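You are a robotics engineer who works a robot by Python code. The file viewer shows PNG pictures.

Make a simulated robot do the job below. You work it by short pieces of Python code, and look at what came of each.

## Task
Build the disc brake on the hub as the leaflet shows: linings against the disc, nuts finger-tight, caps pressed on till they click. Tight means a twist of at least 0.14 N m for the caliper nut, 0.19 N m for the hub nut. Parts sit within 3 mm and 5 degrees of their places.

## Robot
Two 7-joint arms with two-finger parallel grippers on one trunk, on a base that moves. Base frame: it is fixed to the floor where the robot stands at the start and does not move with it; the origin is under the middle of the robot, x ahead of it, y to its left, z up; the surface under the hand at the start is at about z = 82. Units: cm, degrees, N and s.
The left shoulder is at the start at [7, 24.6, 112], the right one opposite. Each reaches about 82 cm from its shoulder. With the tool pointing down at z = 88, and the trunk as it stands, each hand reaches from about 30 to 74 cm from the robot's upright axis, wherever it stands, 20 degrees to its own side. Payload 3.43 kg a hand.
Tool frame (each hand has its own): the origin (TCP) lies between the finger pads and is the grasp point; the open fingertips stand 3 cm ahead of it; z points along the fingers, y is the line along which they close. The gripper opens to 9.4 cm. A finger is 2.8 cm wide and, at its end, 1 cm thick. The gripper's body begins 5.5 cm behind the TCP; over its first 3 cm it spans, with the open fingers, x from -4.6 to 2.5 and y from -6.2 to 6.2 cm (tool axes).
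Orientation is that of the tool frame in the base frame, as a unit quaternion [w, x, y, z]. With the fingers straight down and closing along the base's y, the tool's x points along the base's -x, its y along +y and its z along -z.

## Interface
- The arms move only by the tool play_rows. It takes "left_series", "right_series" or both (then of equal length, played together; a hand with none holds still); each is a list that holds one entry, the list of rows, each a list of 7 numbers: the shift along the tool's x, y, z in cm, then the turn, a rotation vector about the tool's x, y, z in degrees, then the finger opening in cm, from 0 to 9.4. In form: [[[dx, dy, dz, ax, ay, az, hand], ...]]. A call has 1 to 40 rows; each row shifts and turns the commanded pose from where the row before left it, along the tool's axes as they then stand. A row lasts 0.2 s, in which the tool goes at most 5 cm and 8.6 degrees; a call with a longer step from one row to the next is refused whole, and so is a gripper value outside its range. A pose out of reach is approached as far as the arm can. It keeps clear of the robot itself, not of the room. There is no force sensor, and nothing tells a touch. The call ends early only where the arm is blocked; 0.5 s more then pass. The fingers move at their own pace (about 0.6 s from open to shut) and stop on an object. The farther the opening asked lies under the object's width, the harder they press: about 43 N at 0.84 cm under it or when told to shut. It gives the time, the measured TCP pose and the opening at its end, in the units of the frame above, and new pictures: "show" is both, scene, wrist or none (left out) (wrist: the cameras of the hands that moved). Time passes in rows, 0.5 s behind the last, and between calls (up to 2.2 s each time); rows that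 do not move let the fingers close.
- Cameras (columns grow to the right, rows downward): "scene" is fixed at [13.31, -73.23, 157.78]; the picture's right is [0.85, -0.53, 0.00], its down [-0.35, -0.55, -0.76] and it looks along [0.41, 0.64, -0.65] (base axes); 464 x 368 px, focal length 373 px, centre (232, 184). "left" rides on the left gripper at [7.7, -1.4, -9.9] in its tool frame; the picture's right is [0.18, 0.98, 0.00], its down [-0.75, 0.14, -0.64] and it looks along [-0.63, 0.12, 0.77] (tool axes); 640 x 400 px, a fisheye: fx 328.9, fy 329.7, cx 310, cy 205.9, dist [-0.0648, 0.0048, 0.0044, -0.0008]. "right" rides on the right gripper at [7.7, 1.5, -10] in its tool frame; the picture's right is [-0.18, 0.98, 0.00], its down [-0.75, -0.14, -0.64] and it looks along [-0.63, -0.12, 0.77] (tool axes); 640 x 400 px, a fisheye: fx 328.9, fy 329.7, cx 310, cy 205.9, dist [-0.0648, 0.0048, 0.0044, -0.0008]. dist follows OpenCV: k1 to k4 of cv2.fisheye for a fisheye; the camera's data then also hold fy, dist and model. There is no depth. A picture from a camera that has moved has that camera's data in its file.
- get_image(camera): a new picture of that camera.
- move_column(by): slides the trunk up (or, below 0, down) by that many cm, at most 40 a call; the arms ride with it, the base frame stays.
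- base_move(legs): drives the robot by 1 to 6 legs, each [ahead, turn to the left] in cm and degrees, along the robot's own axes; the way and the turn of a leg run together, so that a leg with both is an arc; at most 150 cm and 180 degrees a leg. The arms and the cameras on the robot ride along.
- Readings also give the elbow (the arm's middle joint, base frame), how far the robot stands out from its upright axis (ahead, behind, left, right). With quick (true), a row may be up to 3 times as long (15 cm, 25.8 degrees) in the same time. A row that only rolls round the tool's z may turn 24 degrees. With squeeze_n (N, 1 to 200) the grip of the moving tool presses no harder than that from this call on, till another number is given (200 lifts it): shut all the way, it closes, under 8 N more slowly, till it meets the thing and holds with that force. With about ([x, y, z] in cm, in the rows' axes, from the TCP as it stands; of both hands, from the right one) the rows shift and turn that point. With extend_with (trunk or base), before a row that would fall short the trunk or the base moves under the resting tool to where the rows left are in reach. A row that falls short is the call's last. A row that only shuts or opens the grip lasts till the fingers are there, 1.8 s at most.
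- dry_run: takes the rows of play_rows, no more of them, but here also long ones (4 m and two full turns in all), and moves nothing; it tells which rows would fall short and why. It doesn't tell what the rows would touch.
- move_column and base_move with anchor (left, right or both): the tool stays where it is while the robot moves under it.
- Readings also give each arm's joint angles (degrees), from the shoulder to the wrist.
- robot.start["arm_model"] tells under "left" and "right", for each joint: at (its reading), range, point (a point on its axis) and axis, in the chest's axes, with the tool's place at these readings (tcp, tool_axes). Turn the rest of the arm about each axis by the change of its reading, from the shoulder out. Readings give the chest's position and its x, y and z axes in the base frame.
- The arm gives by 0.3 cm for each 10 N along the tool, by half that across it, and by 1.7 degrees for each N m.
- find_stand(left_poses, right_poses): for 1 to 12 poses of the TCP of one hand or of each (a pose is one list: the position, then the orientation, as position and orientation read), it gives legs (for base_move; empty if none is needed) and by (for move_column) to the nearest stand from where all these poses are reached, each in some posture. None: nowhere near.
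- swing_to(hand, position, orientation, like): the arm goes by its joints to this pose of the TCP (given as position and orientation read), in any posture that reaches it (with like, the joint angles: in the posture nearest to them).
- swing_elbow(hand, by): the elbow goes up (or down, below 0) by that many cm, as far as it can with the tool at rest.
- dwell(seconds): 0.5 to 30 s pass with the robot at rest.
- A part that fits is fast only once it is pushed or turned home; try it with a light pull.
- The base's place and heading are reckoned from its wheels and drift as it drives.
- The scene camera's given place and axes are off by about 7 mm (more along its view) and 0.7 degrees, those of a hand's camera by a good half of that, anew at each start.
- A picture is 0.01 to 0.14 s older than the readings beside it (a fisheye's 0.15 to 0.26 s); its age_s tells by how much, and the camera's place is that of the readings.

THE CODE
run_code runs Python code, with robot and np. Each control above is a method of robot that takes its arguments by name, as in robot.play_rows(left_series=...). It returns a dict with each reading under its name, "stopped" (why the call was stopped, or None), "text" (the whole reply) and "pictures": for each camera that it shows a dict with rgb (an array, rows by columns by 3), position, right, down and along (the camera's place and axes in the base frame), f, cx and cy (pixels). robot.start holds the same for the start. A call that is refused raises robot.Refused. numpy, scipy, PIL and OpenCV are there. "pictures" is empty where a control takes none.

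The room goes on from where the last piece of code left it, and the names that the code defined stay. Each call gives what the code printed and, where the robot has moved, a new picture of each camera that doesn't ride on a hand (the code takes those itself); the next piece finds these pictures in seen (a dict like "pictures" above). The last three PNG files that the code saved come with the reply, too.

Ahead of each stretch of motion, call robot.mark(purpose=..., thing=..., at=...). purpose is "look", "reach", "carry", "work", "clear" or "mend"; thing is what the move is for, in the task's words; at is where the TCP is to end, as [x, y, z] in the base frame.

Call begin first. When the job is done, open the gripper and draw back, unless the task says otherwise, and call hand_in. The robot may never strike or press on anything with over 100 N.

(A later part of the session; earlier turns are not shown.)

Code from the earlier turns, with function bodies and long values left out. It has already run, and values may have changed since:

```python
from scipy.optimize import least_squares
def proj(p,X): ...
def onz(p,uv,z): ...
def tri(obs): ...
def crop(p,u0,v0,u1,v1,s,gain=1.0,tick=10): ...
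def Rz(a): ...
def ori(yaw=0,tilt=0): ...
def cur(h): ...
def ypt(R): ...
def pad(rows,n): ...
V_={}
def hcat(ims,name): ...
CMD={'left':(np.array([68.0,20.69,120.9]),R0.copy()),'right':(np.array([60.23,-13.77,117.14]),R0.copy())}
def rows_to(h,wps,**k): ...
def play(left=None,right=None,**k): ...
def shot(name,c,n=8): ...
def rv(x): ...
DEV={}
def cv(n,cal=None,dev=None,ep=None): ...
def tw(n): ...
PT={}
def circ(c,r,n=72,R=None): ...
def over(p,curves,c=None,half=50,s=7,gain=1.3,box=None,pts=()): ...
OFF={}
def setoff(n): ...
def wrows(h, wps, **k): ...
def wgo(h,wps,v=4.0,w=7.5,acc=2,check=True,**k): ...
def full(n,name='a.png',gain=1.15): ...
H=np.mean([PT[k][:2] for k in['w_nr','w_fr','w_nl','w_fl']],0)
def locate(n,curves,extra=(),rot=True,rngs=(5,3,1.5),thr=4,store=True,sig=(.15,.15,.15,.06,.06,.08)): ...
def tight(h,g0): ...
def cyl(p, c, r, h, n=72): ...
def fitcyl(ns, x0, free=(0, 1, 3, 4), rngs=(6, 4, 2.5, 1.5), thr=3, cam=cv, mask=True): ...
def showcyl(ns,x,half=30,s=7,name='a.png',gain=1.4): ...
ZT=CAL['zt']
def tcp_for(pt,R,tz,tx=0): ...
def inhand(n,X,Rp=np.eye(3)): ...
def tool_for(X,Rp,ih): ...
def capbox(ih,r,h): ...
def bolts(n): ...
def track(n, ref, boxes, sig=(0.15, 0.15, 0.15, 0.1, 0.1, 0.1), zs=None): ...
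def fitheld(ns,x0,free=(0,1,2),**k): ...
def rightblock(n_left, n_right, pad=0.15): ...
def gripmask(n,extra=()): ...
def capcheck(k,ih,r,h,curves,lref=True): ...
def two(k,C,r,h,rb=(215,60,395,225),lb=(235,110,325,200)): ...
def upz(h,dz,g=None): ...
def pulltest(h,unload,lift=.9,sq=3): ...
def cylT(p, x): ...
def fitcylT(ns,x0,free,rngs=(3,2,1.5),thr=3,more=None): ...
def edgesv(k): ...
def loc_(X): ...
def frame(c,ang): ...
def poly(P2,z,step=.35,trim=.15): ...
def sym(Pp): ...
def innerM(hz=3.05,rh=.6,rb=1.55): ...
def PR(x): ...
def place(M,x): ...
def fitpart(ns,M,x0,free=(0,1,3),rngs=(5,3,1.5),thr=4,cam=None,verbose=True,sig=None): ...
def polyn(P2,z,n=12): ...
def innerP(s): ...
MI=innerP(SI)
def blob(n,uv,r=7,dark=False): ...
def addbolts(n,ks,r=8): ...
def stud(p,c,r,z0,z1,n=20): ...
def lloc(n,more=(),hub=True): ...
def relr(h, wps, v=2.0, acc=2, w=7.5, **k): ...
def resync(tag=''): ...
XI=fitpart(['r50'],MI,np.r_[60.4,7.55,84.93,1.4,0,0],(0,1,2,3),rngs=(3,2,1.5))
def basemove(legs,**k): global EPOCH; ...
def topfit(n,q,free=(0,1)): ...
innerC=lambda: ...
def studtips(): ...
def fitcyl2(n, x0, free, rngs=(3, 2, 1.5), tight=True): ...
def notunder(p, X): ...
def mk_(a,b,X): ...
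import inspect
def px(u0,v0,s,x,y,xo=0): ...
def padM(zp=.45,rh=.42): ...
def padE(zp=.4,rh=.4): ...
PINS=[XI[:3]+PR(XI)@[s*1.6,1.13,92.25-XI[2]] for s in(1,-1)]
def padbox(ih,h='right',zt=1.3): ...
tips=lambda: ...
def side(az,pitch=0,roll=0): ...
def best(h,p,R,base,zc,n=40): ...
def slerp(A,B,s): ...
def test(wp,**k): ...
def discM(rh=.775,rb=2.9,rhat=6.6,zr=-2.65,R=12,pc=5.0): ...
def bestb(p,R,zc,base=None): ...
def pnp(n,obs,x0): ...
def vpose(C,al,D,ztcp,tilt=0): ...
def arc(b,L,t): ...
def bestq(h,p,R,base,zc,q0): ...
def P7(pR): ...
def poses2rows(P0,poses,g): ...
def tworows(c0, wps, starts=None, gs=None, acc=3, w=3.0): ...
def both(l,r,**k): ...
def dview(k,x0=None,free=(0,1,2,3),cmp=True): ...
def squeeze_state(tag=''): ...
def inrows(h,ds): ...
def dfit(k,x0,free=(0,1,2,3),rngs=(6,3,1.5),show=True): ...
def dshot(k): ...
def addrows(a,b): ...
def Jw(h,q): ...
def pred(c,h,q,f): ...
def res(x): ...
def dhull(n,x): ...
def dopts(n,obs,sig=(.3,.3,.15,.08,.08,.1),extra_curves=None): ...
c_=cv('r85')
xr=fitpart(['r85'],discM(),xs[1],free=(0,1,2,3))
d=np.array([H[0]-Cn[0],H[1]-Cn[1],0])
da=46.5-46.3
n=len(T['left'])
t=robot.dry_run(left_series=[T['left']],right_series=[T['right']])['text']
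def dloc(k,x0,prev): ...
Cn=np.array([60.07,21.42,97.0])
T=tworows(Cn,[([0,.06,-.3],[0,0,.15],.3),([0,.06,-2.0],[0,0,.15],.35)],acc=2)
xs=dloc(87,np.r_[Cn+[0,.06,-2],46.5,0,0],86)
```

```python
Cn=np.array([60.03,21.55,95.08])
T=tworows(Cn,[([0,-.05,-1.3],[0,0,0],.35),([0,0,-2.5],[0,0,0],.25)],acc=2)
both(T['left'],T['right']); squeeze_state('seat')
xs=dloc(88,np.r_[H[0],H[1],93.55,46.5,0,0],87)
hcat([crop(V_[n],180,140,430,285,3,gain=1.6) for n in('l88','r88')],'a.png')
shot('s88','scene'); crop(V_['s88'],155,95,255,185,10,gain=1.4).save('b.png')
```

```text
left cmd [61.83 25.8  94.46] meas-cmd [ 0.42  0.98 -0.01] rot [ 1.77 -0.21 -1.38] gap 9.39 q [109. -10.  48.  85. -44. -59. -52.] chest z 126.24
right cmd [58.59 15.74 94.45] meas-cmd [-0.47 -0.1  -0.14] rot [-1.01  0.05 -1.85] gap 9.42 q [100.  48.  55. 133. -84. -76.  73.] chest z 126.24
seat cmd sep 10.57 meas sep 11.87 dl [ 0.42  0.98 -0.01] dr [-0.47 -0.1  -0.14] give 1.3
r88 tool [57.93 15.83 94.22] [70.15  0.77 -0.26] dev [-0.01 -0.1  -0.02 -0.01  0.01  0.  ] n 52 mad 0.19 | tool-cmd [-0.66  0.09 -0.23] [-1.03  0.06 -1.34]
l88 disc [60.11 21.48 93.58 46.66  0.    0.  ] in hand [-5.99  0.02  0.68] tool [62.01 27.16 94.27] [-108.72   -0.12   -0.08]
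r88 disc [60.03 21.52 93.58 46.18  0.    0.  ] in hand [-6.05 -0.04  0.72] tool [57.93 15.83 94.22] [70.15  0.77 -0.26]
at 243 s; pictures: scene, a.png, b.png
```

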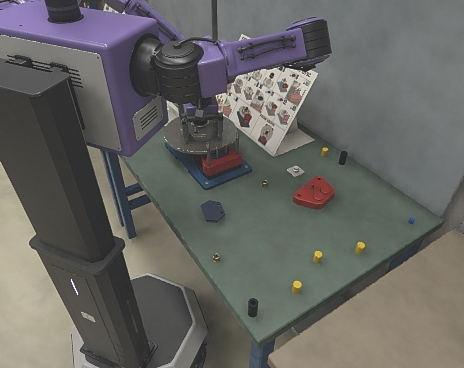

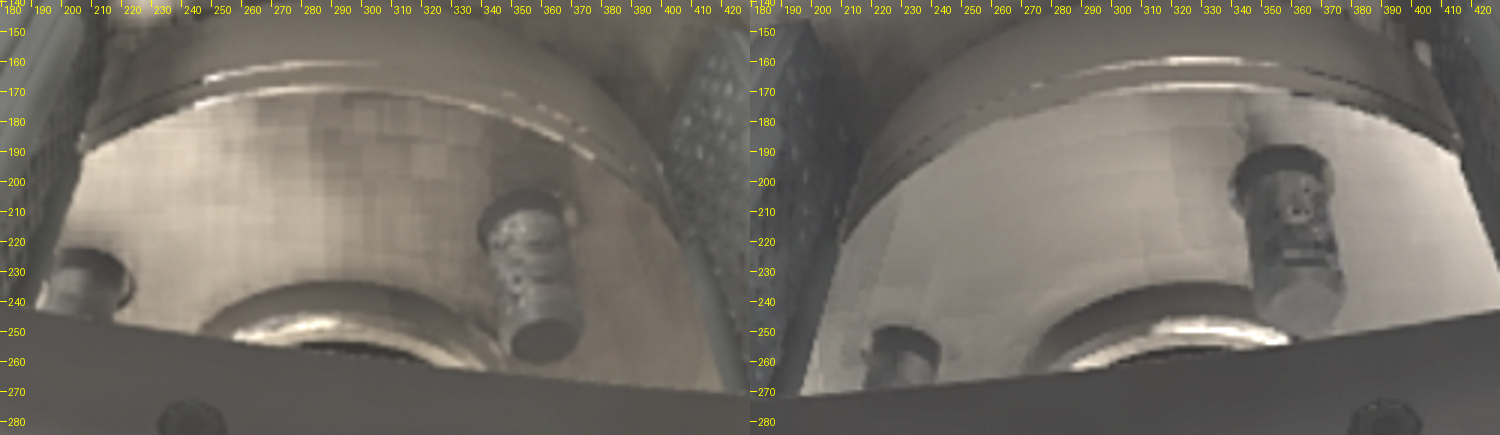

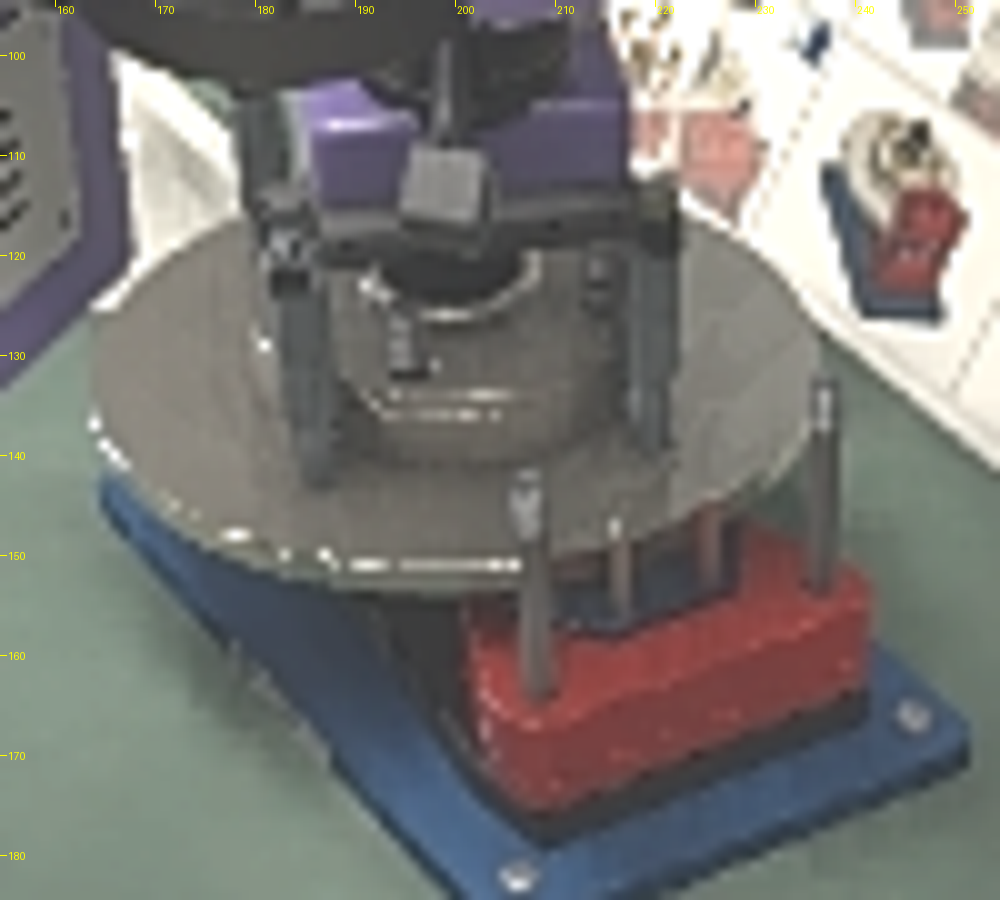

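```python
XDs=np.r_[H[0],H[1],93.58,46.4,0,0]
for n in V_:
    p=V_[n]
    if p['cam']=='scene': continue
    c_=cv(n); X=np.array([98.3,-8.5,84.]); uv=proj(c_,X); d=np.linalg.norm(c_['position']-X)
    if 8<uv[0]<632 and 8<uv[1]<392 and (X-c_['position'])@c_['along']>0 and d<62 and (gripmask(n)[int(uv[1]),int(uv[0])] or uv[0]>530): print(n,uv.round(),round(d),end='; ')
def cylc(x,y,r,z0,z1): return [circ([x,y,z0],r,24),circ([x,y,z1],r,24)]
hcat([over(cv(n),cylc(98.3,-8.5,1.1,ZT,ZT+4.8),c=[98.3,-8.5,84],half=35,s=6,gain=1.5) for n in('r59','r2','r1')],'a.png')
```

```text
r9 [583. 226.] 58; r10 [588. 233.] 58; r11 [587. 233.] 58; r20 [595. 105.] 28; r50 [ 9. 32.] 52; l56 [536. 304.] 54; l57 [538. 313.] 54; r59 [550. 298.] 37; r60 [555. 313.] 37; l86 [548. 287.] 61; l87 [550. 296.] 61; l88 [552. 300.] 60; def fitcyl(ns,x0,free=(0,1,3,4),rngs=(6,4,2.5,1.5),thr=3,cam=cv,mask=True):
    # x: cx,cy,z_base,r,h
    x=np.array(x0,float); free=list(free); ps=[cam(n) for n in ns]; ms=[gripmask(n) for n in ns]
    for rng in rngs:
        E=[]
        for p,m in zip(ps,ms):
            X=cyl(p,x[:3],x[3],x[4]); e,nn,s=edges(p,X,rng); uv=np.clip(proj(p,X).round().astype(int),0,[639,399])
            E.append((e,nn,(s>thr)&(m[uv[:,1],uv[:,0]] if mask else True)))
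at 243 s; pictures: a.png
```

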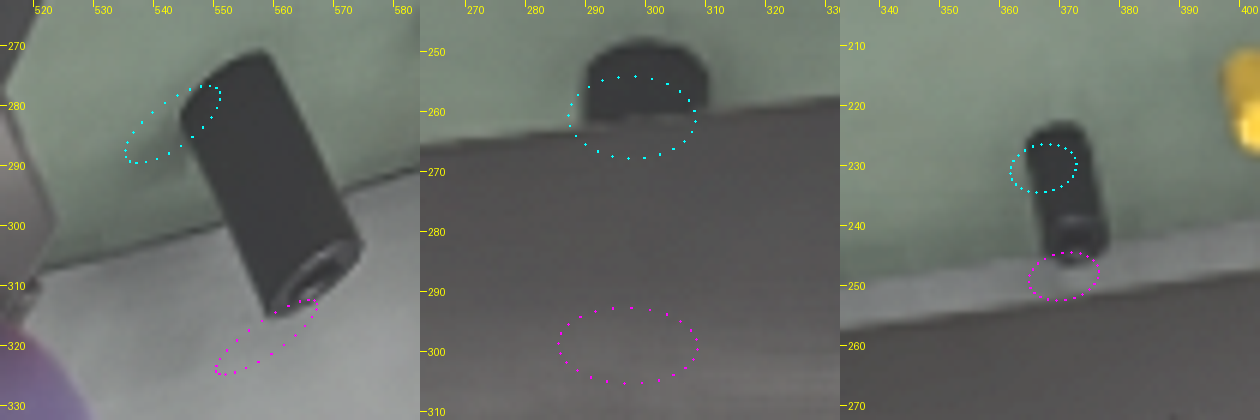

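```python
X=tri([(cv('r59'),np.array([566.8,308.8])),(cv('r1'),np.array([372.6,242.5]))]); print(X)
SPF=fitcyl(['r59','r60','r1','r20'],[X[0][0],X[0][1],ZT,1.05,X[0][2]-ZT],mask=False)
showcyl(['r59','r1','r20'],SPF,half=35,s=6)
for n,uvs in(('r59',[(522,307),(582,290)]),('r1',[(336,249),(402,238.5)]),('r58',[(230,252),(340,253)])):
    print(n,[onz(cv(n),np.array(uv,float),ZT) for uv in uvs])
```

```text
(array([97.03, -8.07, 86.44]), [0.056796477514360635, 0.031030840226957037])
cyl [97.39 -7.94 81.93  0.92  4.54] n 204 mad 0.52
r59 [array([102.63,  -9.17,  81.93]), array([102.1 ,   2.62,  81.93])]
r1 [array([102.31, -15.23,  81.93]), array([102.08,  -1.42,  81.93])]
r58 [array([103.02, -36.69,  81.93]), array([102.9 , -21.85,  81.93])]
at 243 s; pictures: a.png
```

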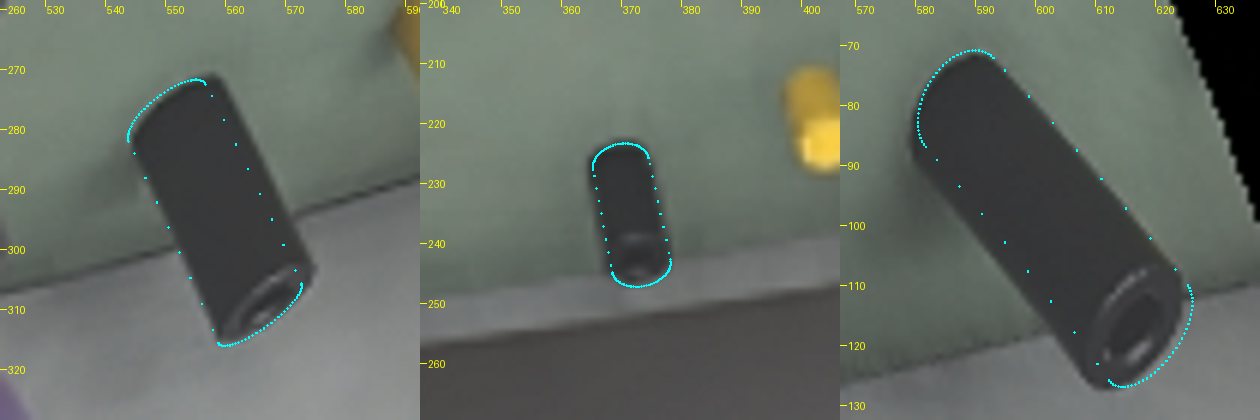

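```python
robot.mark(purpose='clear',thing='brake disc',at=[57.3,14.2,101])
OFF['right']=(np.array([-.35,.4,-.2]),rv([-.1,0,-.3])); OFF['left']=(np.array([-.2,.2,-.15]),np.eye(3))
u=Rz(70.5)@[1,0,0]
pl,Rl=CMD['left']; pr,Rr=CMD['right']
lr=rows_to('left',[(pl+u*2.0,Rl,9.4,.6),(pl+u*2.6+[0,0,1.5],Rl,9.4,1.0),(pl+u*3+[0,0,7.5],Rl,9.4,2.5)],acc=2)
rr=rows_to('right',[(pr-u*1.6,Rr,9.4,.48),(pr-u*2.0+[0,0,1.5],Rr,9.4,.95),(pr-u*2+[0,0,7.5],Rr,9.4,2.5)],acc=2)
n=max(len(lr),len(rr)); lr=pad(lr,n); rr=pad(rr,n)
t=robot.dry_run(left_series=[lr],right_series=[rr])['text']; print(t)
if 'every row is in reach' in t:
    both(lr,rr); dshot(89); full('r89','a.png'); full('l89','b.png')
```

```text
every row is in reach
left cmd [ 62.83  28.63 101.96] meas-cmd [ 0.45 -0.31 -0.43] rot [ 0.34  0.61 -0.25] gap 9.38 q [116.  -4.  53.  87. -36. -68. -54.] chest z 125.93
right cmd [ 57.93  13.85 101.95] meas-cmd [-0.43  0.5  -0.36] rot [ 0.58 -0.22 -1.12] gap 9.41 q [112.  54.  58. 141. -72. -83.  73.] chest z 125.93
at 245 s; pictures: scene, a.png, b.png
```

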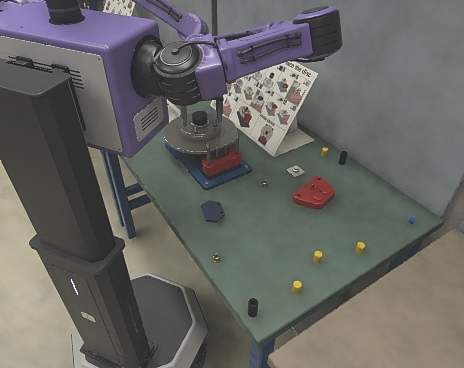

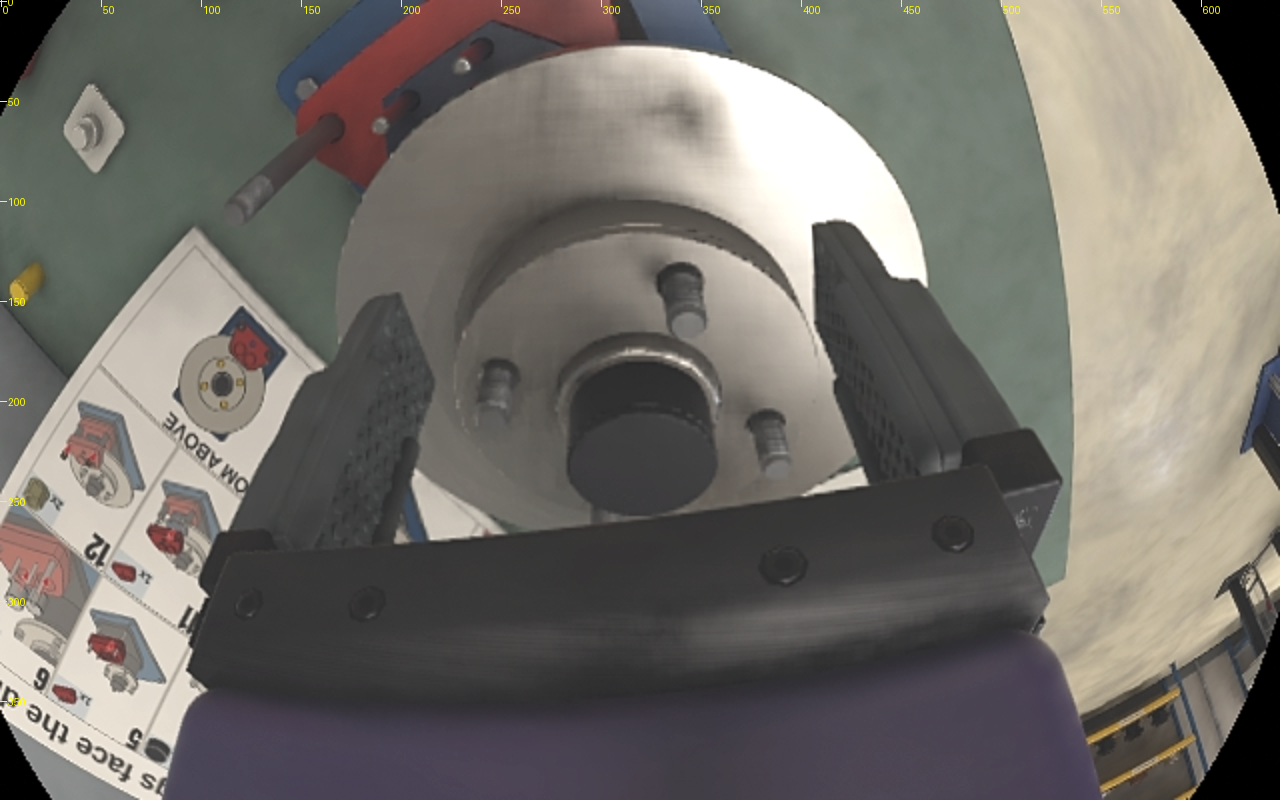

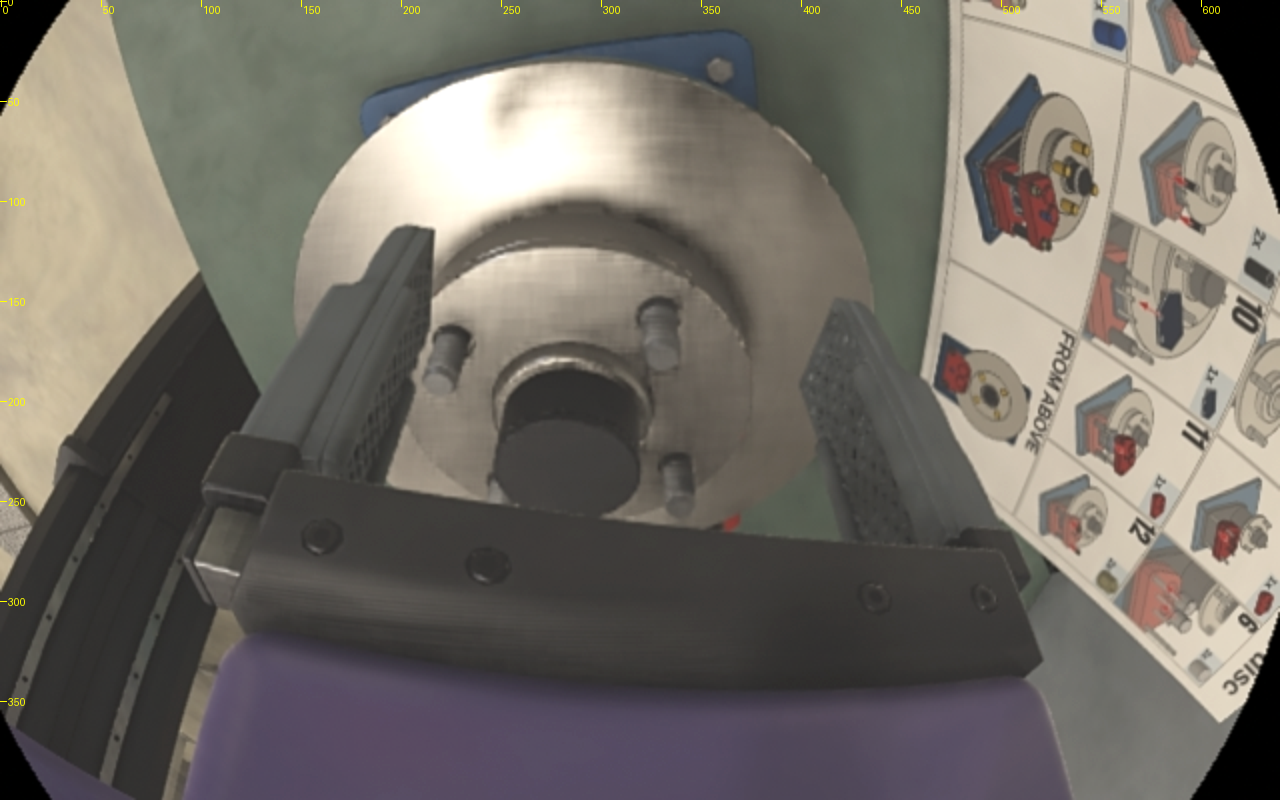

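```python
DEV['r89']=DEV['r88'].copy()
capC=lambda:[circ([H[0],H[1],96.8],2.43,48)]+[circ(PT[k],.48,20) for k in('w_nr','w_nl','w_fr','w_fl')]
x=fitpart(['r89'],discM(),XDs,free=(0,1,2,3),verbose=False)
locate('r89',capC()+tips()); locate('l89',capC())
XDs=fitpart(['r89','l89'],discM(),XDs,free=range(6))
setoff('r89'); setoff('l89')
Rp=ori(0,15); GS=np.array([97.3,-8.0,86.9])
rr=wrows('right',[([64,6,103],ori(55,3),8),([80,-6,100],ori(15,12),5),(GS-Rp[:,2]*7.5,Rp,4.0,2.5)],v=4,acc=2)
lr=wrows('left',[([60,34,104],ori(-100,10),9.4),([52,43,103],ori(-75,40),9.4)],v=3,w=5,acc=2)
n=max(len(lr),len(rr)); lr=pad(lr,n); rr=pad(rr,n)
t=robot.dry_run(left_series=[lr],right_series=[rr])['text']; print(t)
robot.mark(purpose='reach',thing='far spacer',at=[97.3,-8.0,86.9])
if 'every row is in reach' in t:
    both(lr,rr); dshot(90); full('r90','a.png'); full('l90','b.png')
```

```text
r89 tool [ 57.34  14.61 101.4 ] [70.93  2.27 -0.  ] dev [ 0.01 -0.07 -0.22 -0.01 -0.    0.05] n 64 mad 0.46 | tool-cmd [-0.59  0.76 -0.55] [ 0.47 -0.18 -0.56]
l89 tool [ 62.94  28.65 101.5 ] [-107.48    1.45   -0.25] dev [-0.03 -0.01 -0.09  0.01  0.01  0.01] n 48 mad 0.59 | tool-cmd [ 0.11  0.02 -0.45] [0.4  0.59 0.25]
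part [60.09 21.46 93.58 46.44  0.23 -0.19] n 266 mad 0.43
r89 tool [ 57.34  14.61 101.4 ] [70.93  2.27 -0.  ] off [-0.59  0.76 -0.55] [ 0.47 -0.18 -0.56]
l89 tool [ 62.94  28.65 101.5 ] [-107.48    1.45   -0.25] off [ 0.11  0.02 -0.45] [0.4  0.59 0.25]
right hand would fall short: row 3 (row 3: joint 4 at its end (1 is at the shoulder); short by 1.0 cm and 1.0 degrees; another posture of the arm reaches the last pose; with extend_with the robot looks for a place from which the rows are in reach)
at 245 s; pictures: scene
```

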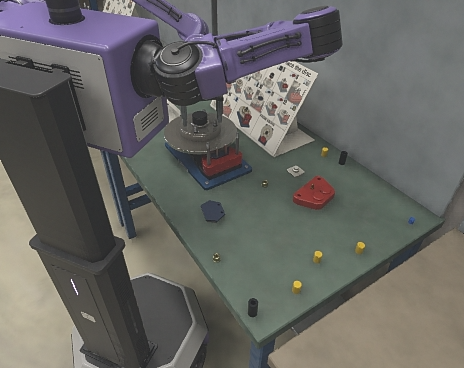

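```python
OFF['right']=(np.array([-.35,.45,-.3]),rv([.1,0,0.2]))
rr=wrows('right',[([68,8,102.5],ori(50,1),8),([80,-6,100],ori(15,10),5),(GS-Rp[:,2]*7.5,Rp,4.0,2.5)],v=4,acc=2)
lr=wrows('left',[([60,34,104],ori(-100,10),9.4),([52,43,103],ori(-75,40),9.4)],v=3,w=5,acc=2)
n=max(len(lr),len(rr)); lr=pad(lr,n); rr=pad(rr,n)
t=robot.dry_run(left_series=[lr],right_series=[rr])['text']; print(t)
if 'every row is in reach' in t:
    both(lr,rr); dshot(90); full('r90','a.png'); full('l90','b.png')
```

```text
every row is in reach
left cmd [ 51.89  42.98 103.45] meas-cmd [ 0.25 -0.18 -0.3 ] rot [ 0.58  0.52 -0.28] gap 9.38 q [111.  49.  51. 107. -22. -59. -68.] chest z 126.02
right cmd [95.71 -8.45 94.44] meas-cmd [-0.8  -0.08 -0.44] rot [ 0.48 -0.18 -0.91] gap 4.03 q [112.  77.  41.  87. -79. -61.  64.] chest z 126.02
at 250 s; pictures: scene, a.png, b.png
```

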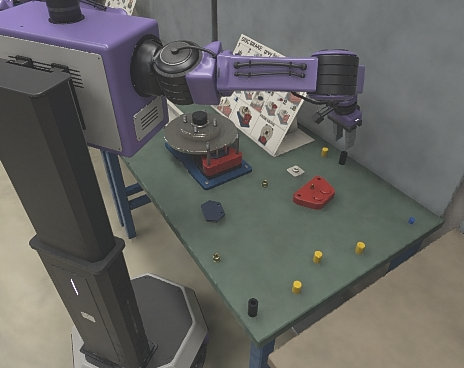

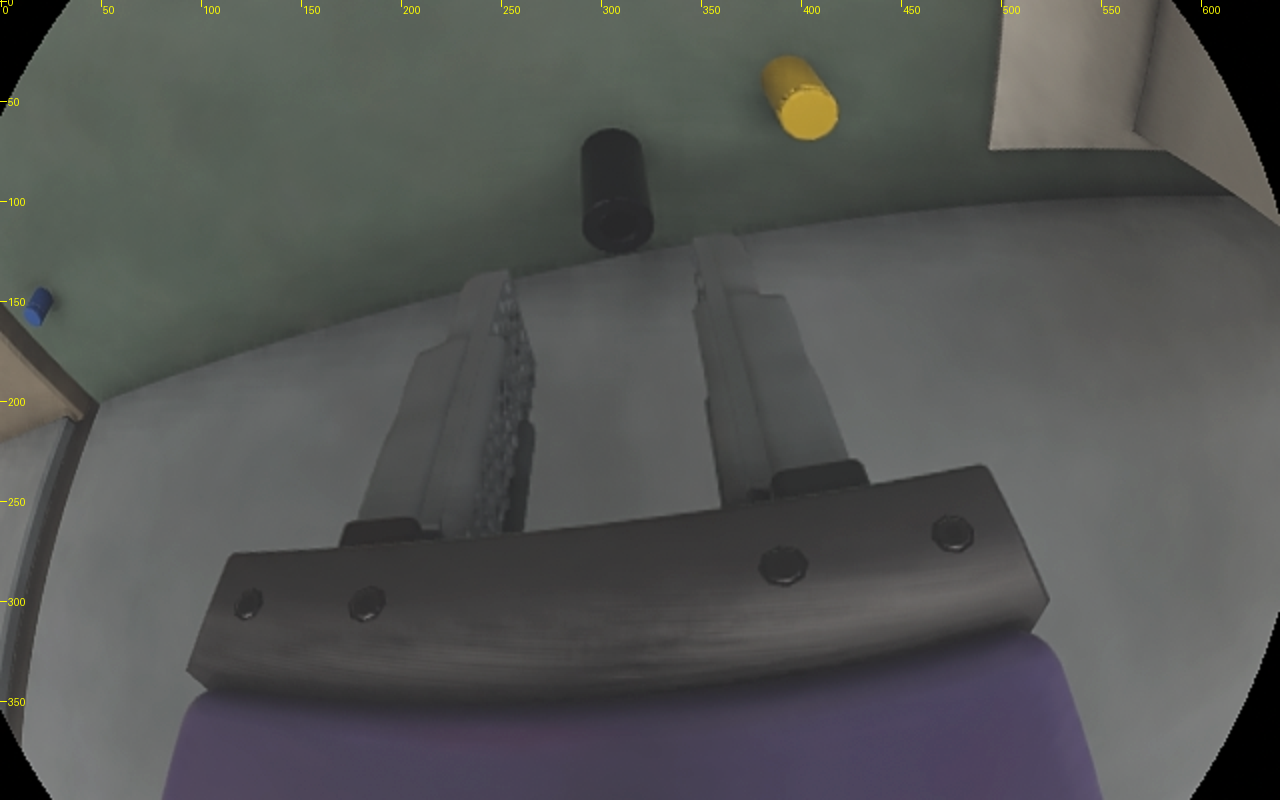

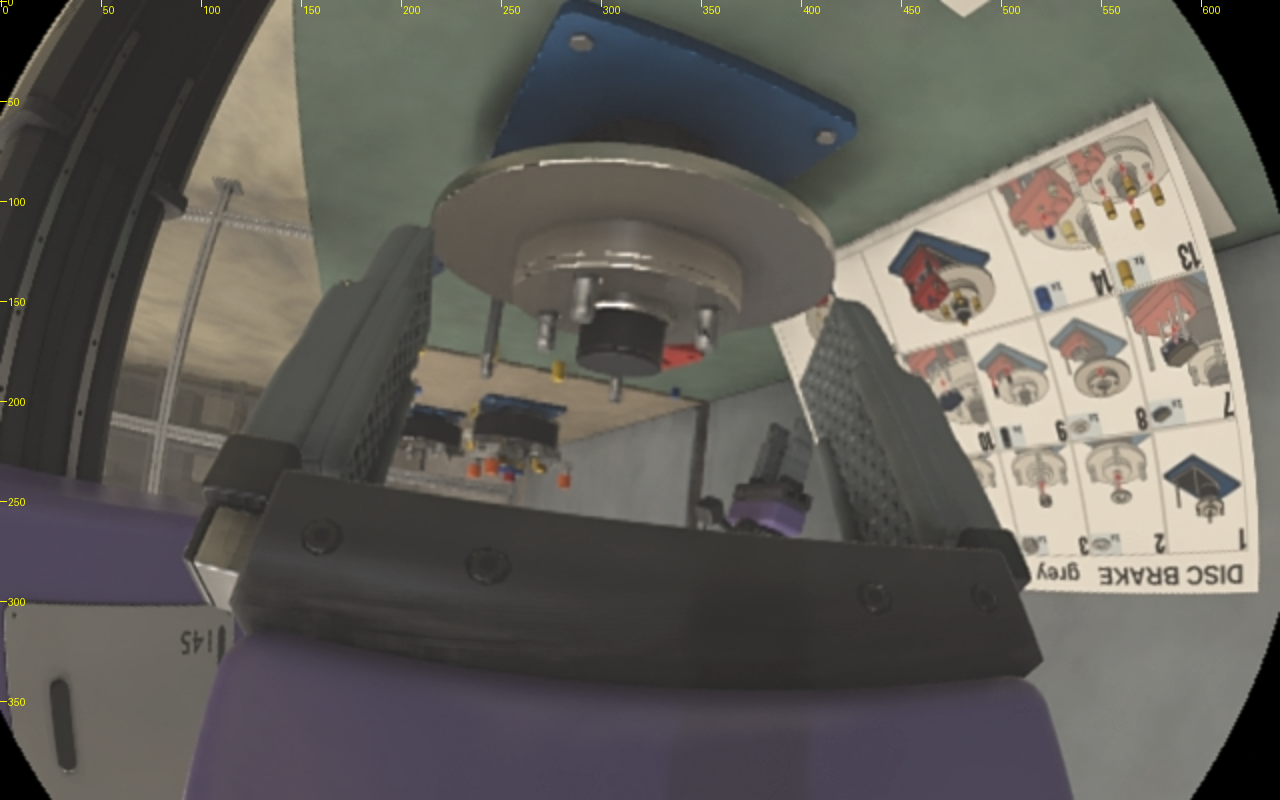

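```python
def resync(h,rot=None):
    p,R=cur(h); CMD[h]=(p.copy(),R.copy() if rot is None else rv(rot)@CMD[h][1])
resync('right',[.5,-.2,-1.0]); resync('left',[.45,.55,-.27])
for n in('r90',): V_[n]['cmd']=CMD['right']; DEV[n]=np.zeros(6)
V_['l90']['cmd']=CMD['left']; DEV['l90']=np.zeros(6)
setoff('r90')
X=onz(cv('r90'),np.array([309.,112.5]),ZT+4.4); print(X)
SPF=fitcyl(['r90'],[X[0],X[1],ZT,.95,4.4],mask=False)
YF=onz(cv('r90'),np.array([404.5,56.5]),ZT+3); YF=fitcyl(['r90'],[YF[0],YF[1],ZT,.9,3],mask=False)
hcat([over(cv('r90'),[cyl(cv('r90'),x[:3],x[3],x[4])],x[:3]+[0,0,x[4]/2],40,8,g) for x,g in((SPF,3),(YF,1.4))],'a.png')
```

```text
r90 tool [94.95 -7.98 94.03] [-0.69 15.1   0.35] off [0.04 0.55 0.03] [-0.06  0.09  0.6 ]
[97.31 -7.76 86.33]
cyl [97.44 -7.8  81.93  1.07  4.31] n 78 mad 0.26
cyl [95.39 -1.35 81.93  0.94  2.56] n 75 mad 0.27
at 250 s; pictures: a.png
```

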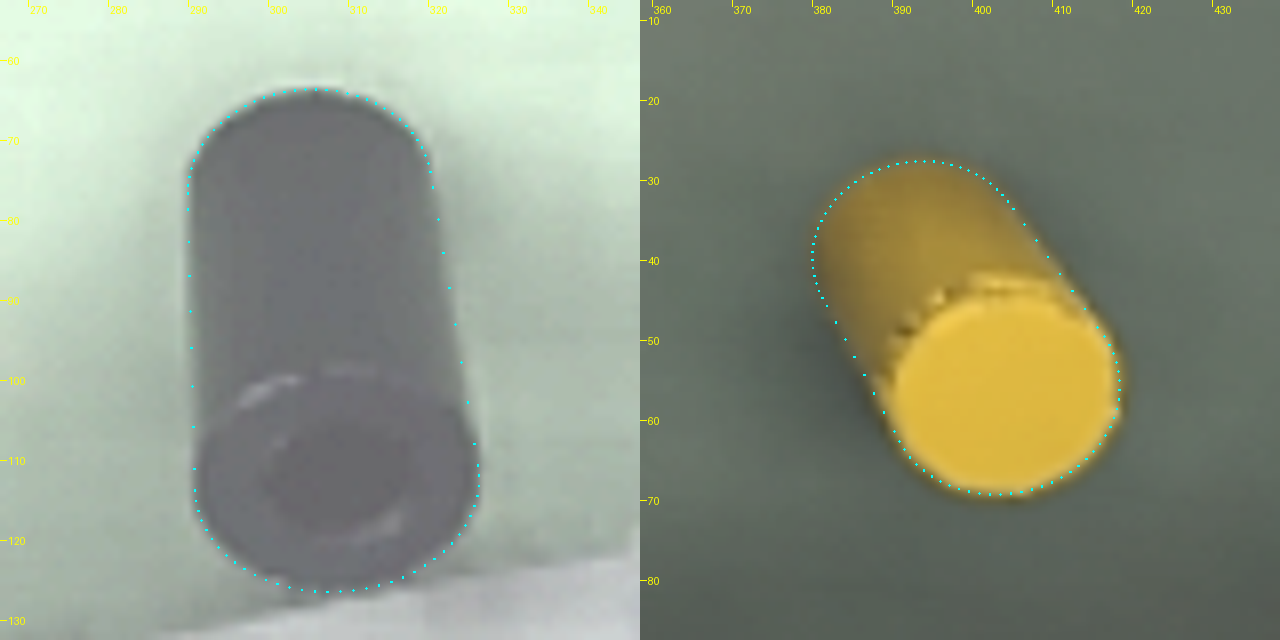

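```python
Rp=ori(0,15); GS=np.array([SPF[0],SPF[1],ZT+4.35-1.05])-Rp@[0,0,1.8]; print(GS)
wgo('right',[(GS-Rp[:,2]*3,Rp,3.6,2),(GS,Rp,3.6,1.2)])
shot('r91','right'); DEV['r91']=np.zeros(6)
x=fitcyl(['r91'],SPF,free=(0,1)); print(inhand('r91',x[:3]+[0,0,3.3])[0])
over(cv('r91'),[cyl(cv('r91'),x[:3],x[3],x[4])],box=(220,70,400,220),s=5,gain=2.5).save('a.png')
```

```text
[96.97 -7.8  86.97]
right cmd [96.93 -8.35 86.94] meas-cmd [-0.03  0.05  0.01] rot [-0.2   0.27 -0.11] gap 3.7 q [ 96.  66.  43.  72. -73. -47.  56.] chest z 126.05
cyl [97.5  -7.81 81.93  1.07  4.31] n 77 mad 0.35
[-0.08 -0.11  1.86]
at 251 s; pictures: scene, a.png
```

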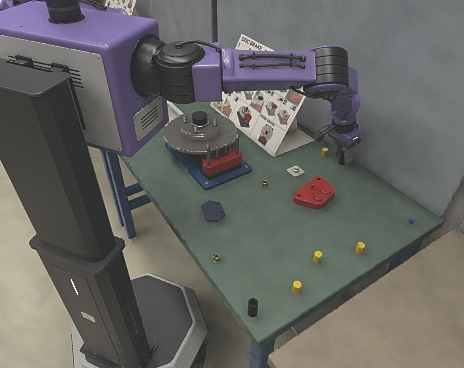

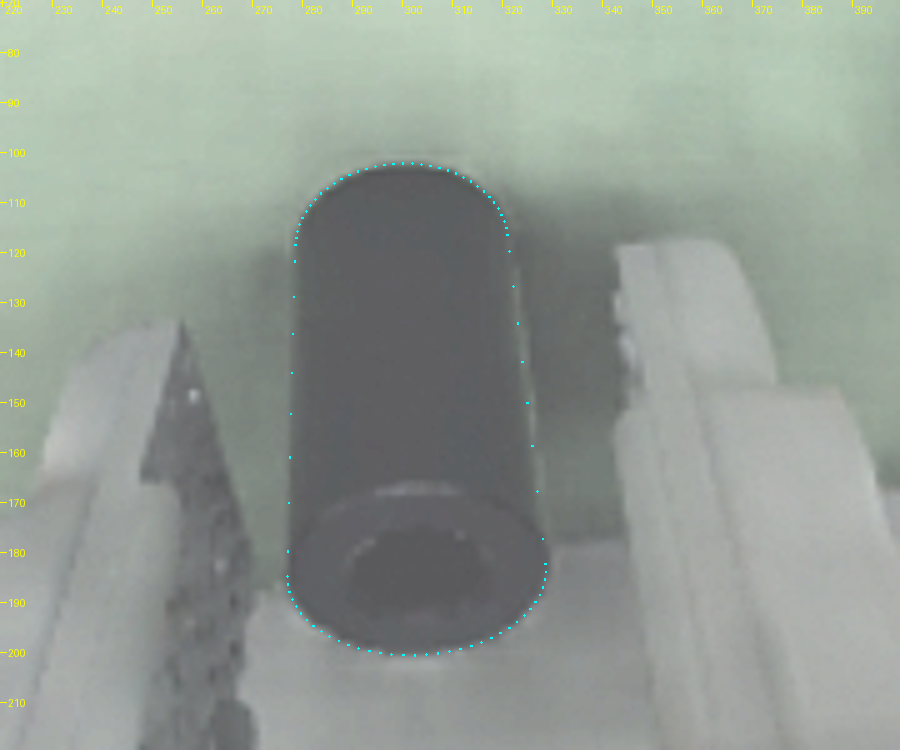

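```python
play(right=[[0,-.08,0,0,0,0,2.8],[0,0,0,0,0,0,0]],squeeze_n=25)
shot('r92','right'); DEV['r92']=np.zeros(6)
x=fitcylT(['r92'],np.r_[x,0,0],free=(0,1,5,6)); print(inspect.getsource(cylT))
x=fitcyl(['r92'],x[:5],free=(0,1)); IHS=inhand('r92',x[:3]); print(IHS[0])
over(cv('r92'),[cyl(cv('r92'),x[:3],x[3],x[4])],box=(220,70,400,220),s=5,gain=2.5).save('b.png')
def place_R(R0_,yaw0,yaw1): return Rz(yaw1-yaw0)@R0_
t0,R0_=tw('r92'); Rt=Rz(112)@R0_
tgt=np.array([PT['c_f'][0],PT['c_f'][1],97.2]); tp=tgt-Rt@IHS[0]; print(tp,ypt(Rt))
robot.mark(purpose='carry',thing='far spacer',at=[tp[0],tp[1],93.1])
wgo('right',[(t0+[-.6,0,4],R0_,0,2),([90,-8,99],Rz(20)@R0_,0,4),([74,-2,103.5],Rz(85)@R0_,0,4),(tp+[0,0,.6],Rt,0,3),(tp,Rt,0,1)],w=8.4)
shot('r93','right'); full('r93','a.png')
```

```text
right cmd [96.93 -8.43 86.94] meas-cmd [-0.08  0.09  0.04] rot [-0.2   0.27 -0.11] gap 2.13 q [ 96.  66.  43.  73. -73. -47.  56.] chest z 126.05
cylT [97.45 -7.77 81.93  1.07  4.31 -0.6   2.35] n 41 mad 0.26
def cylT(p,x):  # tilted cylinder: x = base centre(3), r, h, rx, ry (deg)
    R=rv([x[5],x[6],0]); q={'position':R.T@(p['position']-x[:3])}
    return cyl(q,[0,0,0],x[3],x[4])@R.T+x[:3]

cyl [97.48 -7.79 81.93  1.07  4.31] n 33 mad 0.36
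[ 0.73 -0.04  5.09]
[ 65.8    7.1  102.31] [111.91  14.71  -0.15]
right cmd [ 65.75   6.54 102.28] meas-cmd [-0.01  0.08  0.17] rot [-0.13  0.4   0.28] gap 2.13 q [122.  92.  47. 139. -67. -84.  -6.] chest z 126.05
at 258 s; pictures: scene, b.png, a.png
```

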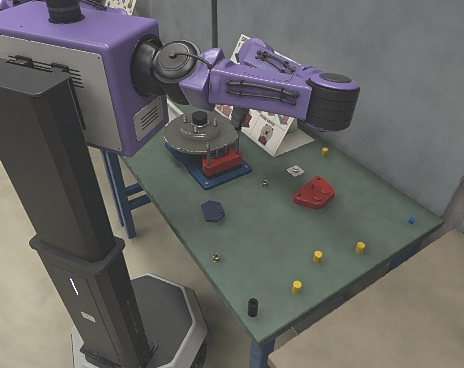

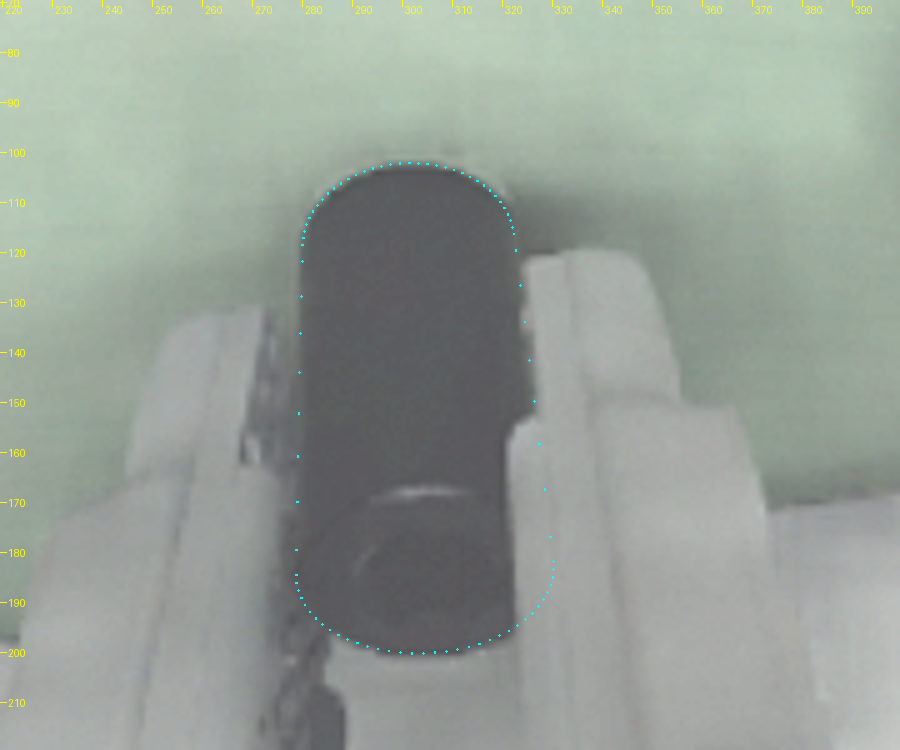

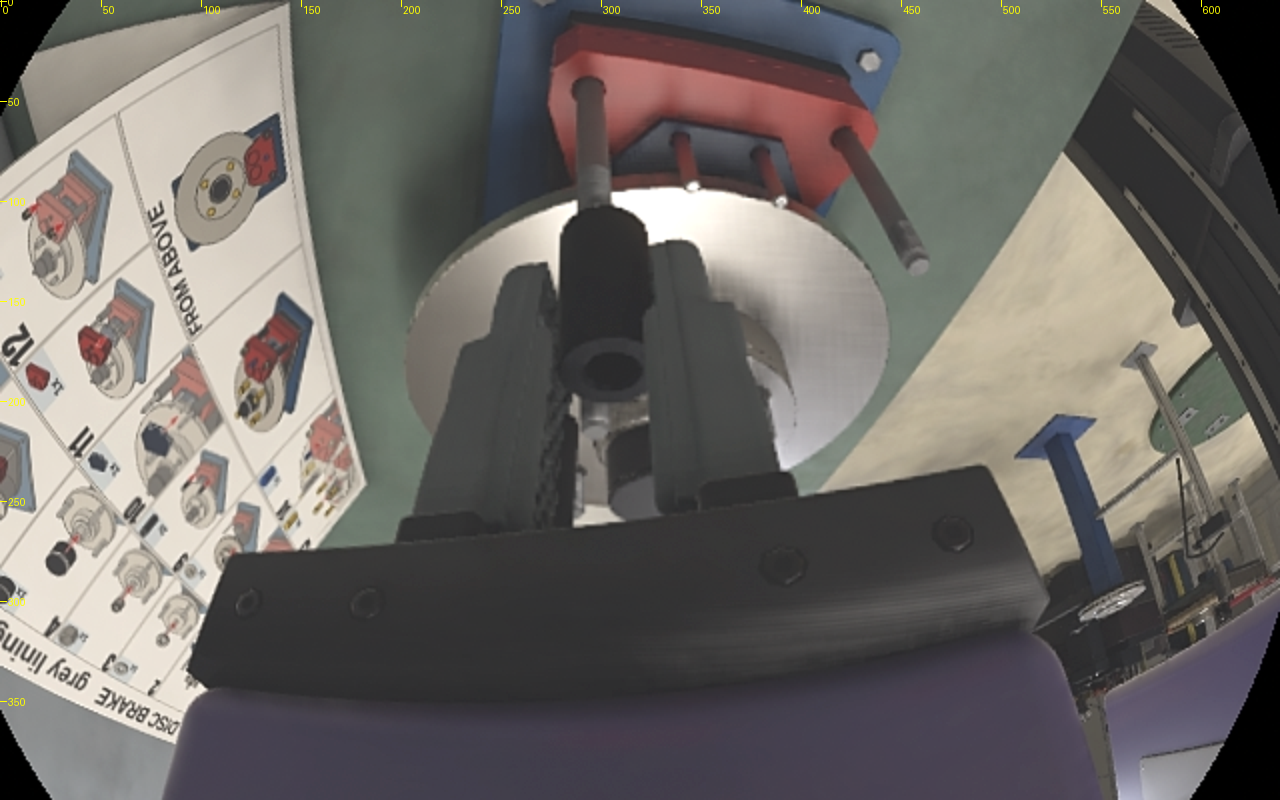

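```python
def cylhull(ih,r,h): return np.concatenate([circ([0,0,z],r,16) for z in(0,h)])@ih[1].T+ih[0]
rimC=lambda:place([circ([0,0,-2.65],12,120)],XDs)
def notdisc(p,X):
    # True where the ray to X does not cross the disc
    d=X-p['position']; t=(90.5-p['position'][2])/d[:,2]; Q=p['position']+d*t[:,None]
    return ~((t<1)&(np.hypot(Q[:,0]-H[0],Q[:,1]-H[1])<12.4))
def calC(): return [(c_,notdisc) for c_ in innerC()[:3]]+tips()+[circ(p,.27,12) for p in PINS]+rimC()
DEV['r93']=np.zeros(6); shot('l93','left'); DEV['l93']=np.zeros(6)
t,R=locate('r93',calC(),extra=[cylhull(IHS,1.1,4.35)],rngs=(7,4,2,1.5))
Xb=t+R@IHS[0]; print(Xb,PT['c_f'],(R@IHS[1])[:,2])
xx=fitcyl(['r93'],np.r_[Xb,1.07,4.31],free=(0,1),rngs=(3,2,1.5))
studC=lambda k:[np.array([[PT[k][0],PT[k][1],z] for z in np.arange(88.2,96.2,.5)])]
over(cv('r93'),[c_[0] if isinstance(c_,tuple) else c_ for c_ in calC()]+[cyl(cv('r93'),Xb,1.07,4.31)]+studC('c_f'),box=(230,0,480,210),s=5,gain=1.5).save('a.png')
locate('l93',capC()+tips()+rimC())
over(cv('l93'),tips()+[cyl(cv('l93'),Xb,1.07,4.31)],c=Xb,half=35,s=10,gain=2).save('b.png')
```

```text
r93 tool [ 65.64   6.91 102.34] [111.79  14.68   0.27] dev [ 0.01 -0.13 -0.07 -0.02 -0.   -0.13] n 174 mad 0.36 | tool-cmd [-0.12  0.36  0.07] [-0.23  0.46  0.59]
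[65.43  7.46 97.23] [65.62  7.66 96.07] [0.01 0.   1.  ]
cyl [65.42  7.45 97.23  1.07  4.31] n 34 mad 0.37
l93 tool [ 51.79  43.13 103.16] [-75.24  39.93   0.31] dev [-0.02  0.07 -0.01 -0.03 -0.02  0.01] n 169 mad 0.52 | tool-cmd [-0.35  0.33  0.01] [ 0.08 -0.18  0.48]
at 258 s; pictures: a.png, b.png
```

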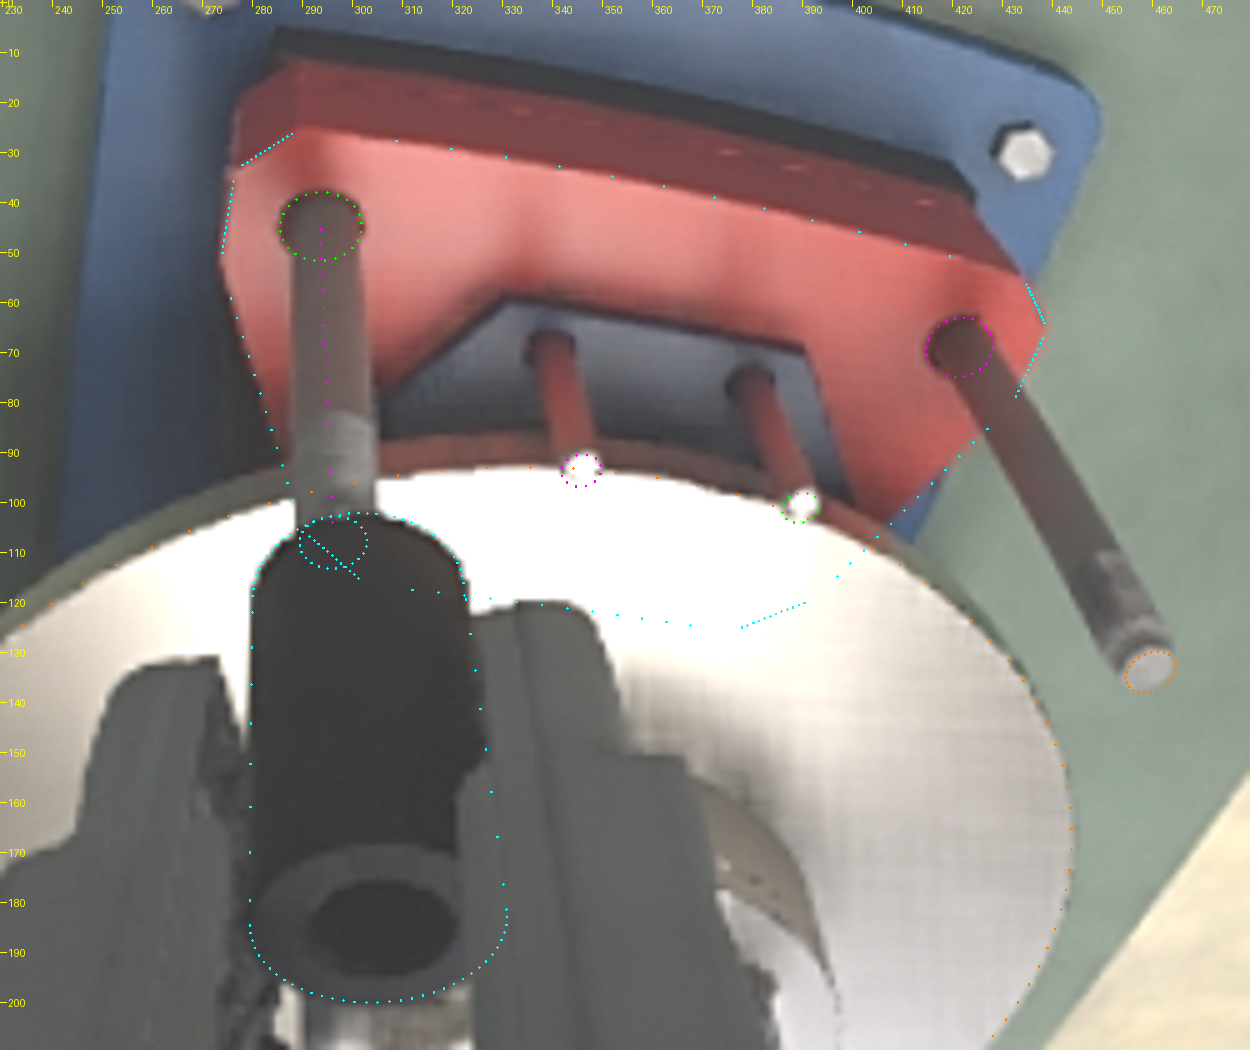

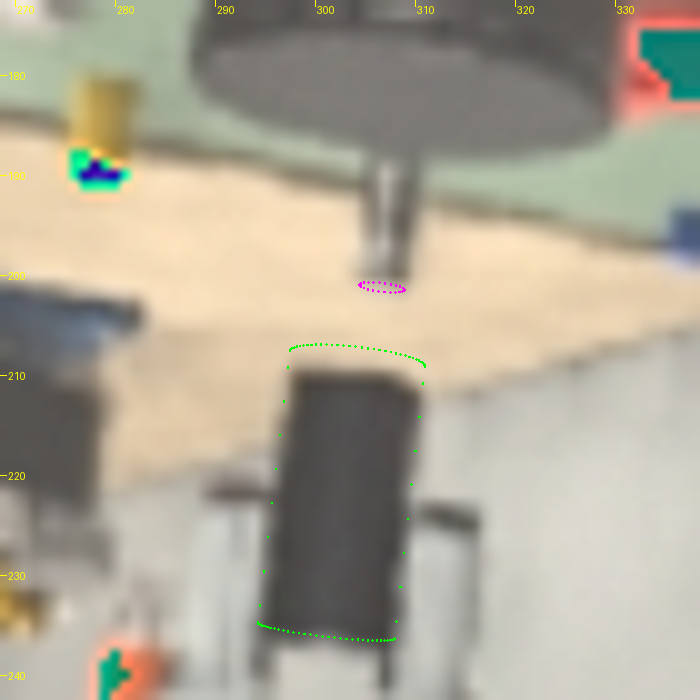

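```python
xa=fitcyl(['r93','l93'],np.r_[Xb+[0,0,.2],1.07,4.2],free=(0,1,2,3,4),rngs=(3,2,1.5),mask=True)
xb=fitcyl(['l93'],np.r_[Xb+[0,0,.3],1.07,4.1],free=(0,2,3,4),rngs=(3,2,1.5),mask=False)
hcat([over(cv('l93'),tips()+[cyl(cv('l93'),xa[:3],xa[3],xa[4])],c=Xb+[0,0,1],half=28,s=12,gain=1.1),over(cv('r93'),[cyl(cv('r93'),xa[:3],xa[3],xa[4]),circ(xa[:3]+[0,0,xa[4]],xa[3],40),circ(xa[:3]+[0,0,xa[4]],.6,30)],box=(260,95,350,207),s=6,gain=2.5)],'a.png')
g=V_['l93']['rgb'].astype(float).mean(2); print([(v,int(g[v,301:306].mean())) for v in range(196,243)])
```

```text
cyl [65.46  7.28 97.55  1.1   4.15] n 105 mad 0.34
cyl [65.41  7.46 97.6   1.07  4.07] n 78 mad 0.31
[(196, 105), (197, 107), (198, 106), (199, 103), (200, 100), (201, 103), (202, 106), (203, 108), (204, 108), (205, 106), (206, 102), (207, 103), (208, 100), (209, 87), (210, 53), (211, 37), (212, 38), (213, 39), (214, 40), (215, 39), (216, 39), (217, 39), (218, 39), (219, 39), (220, 39), (221, 39), (222, 39), (223, 40), (224, 40), (225, 39), (226, 40), (227, 39), (228, 40), (229, 40), (230, 39), (231, 39), (232, 39), (233, 39), (234, 38), (235, 38), (236, 45), (237, 61), (238, 83), (239, 95), (240, 99), (241, 97), (242, 98)]
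at 258 s; pictures: a.png
```

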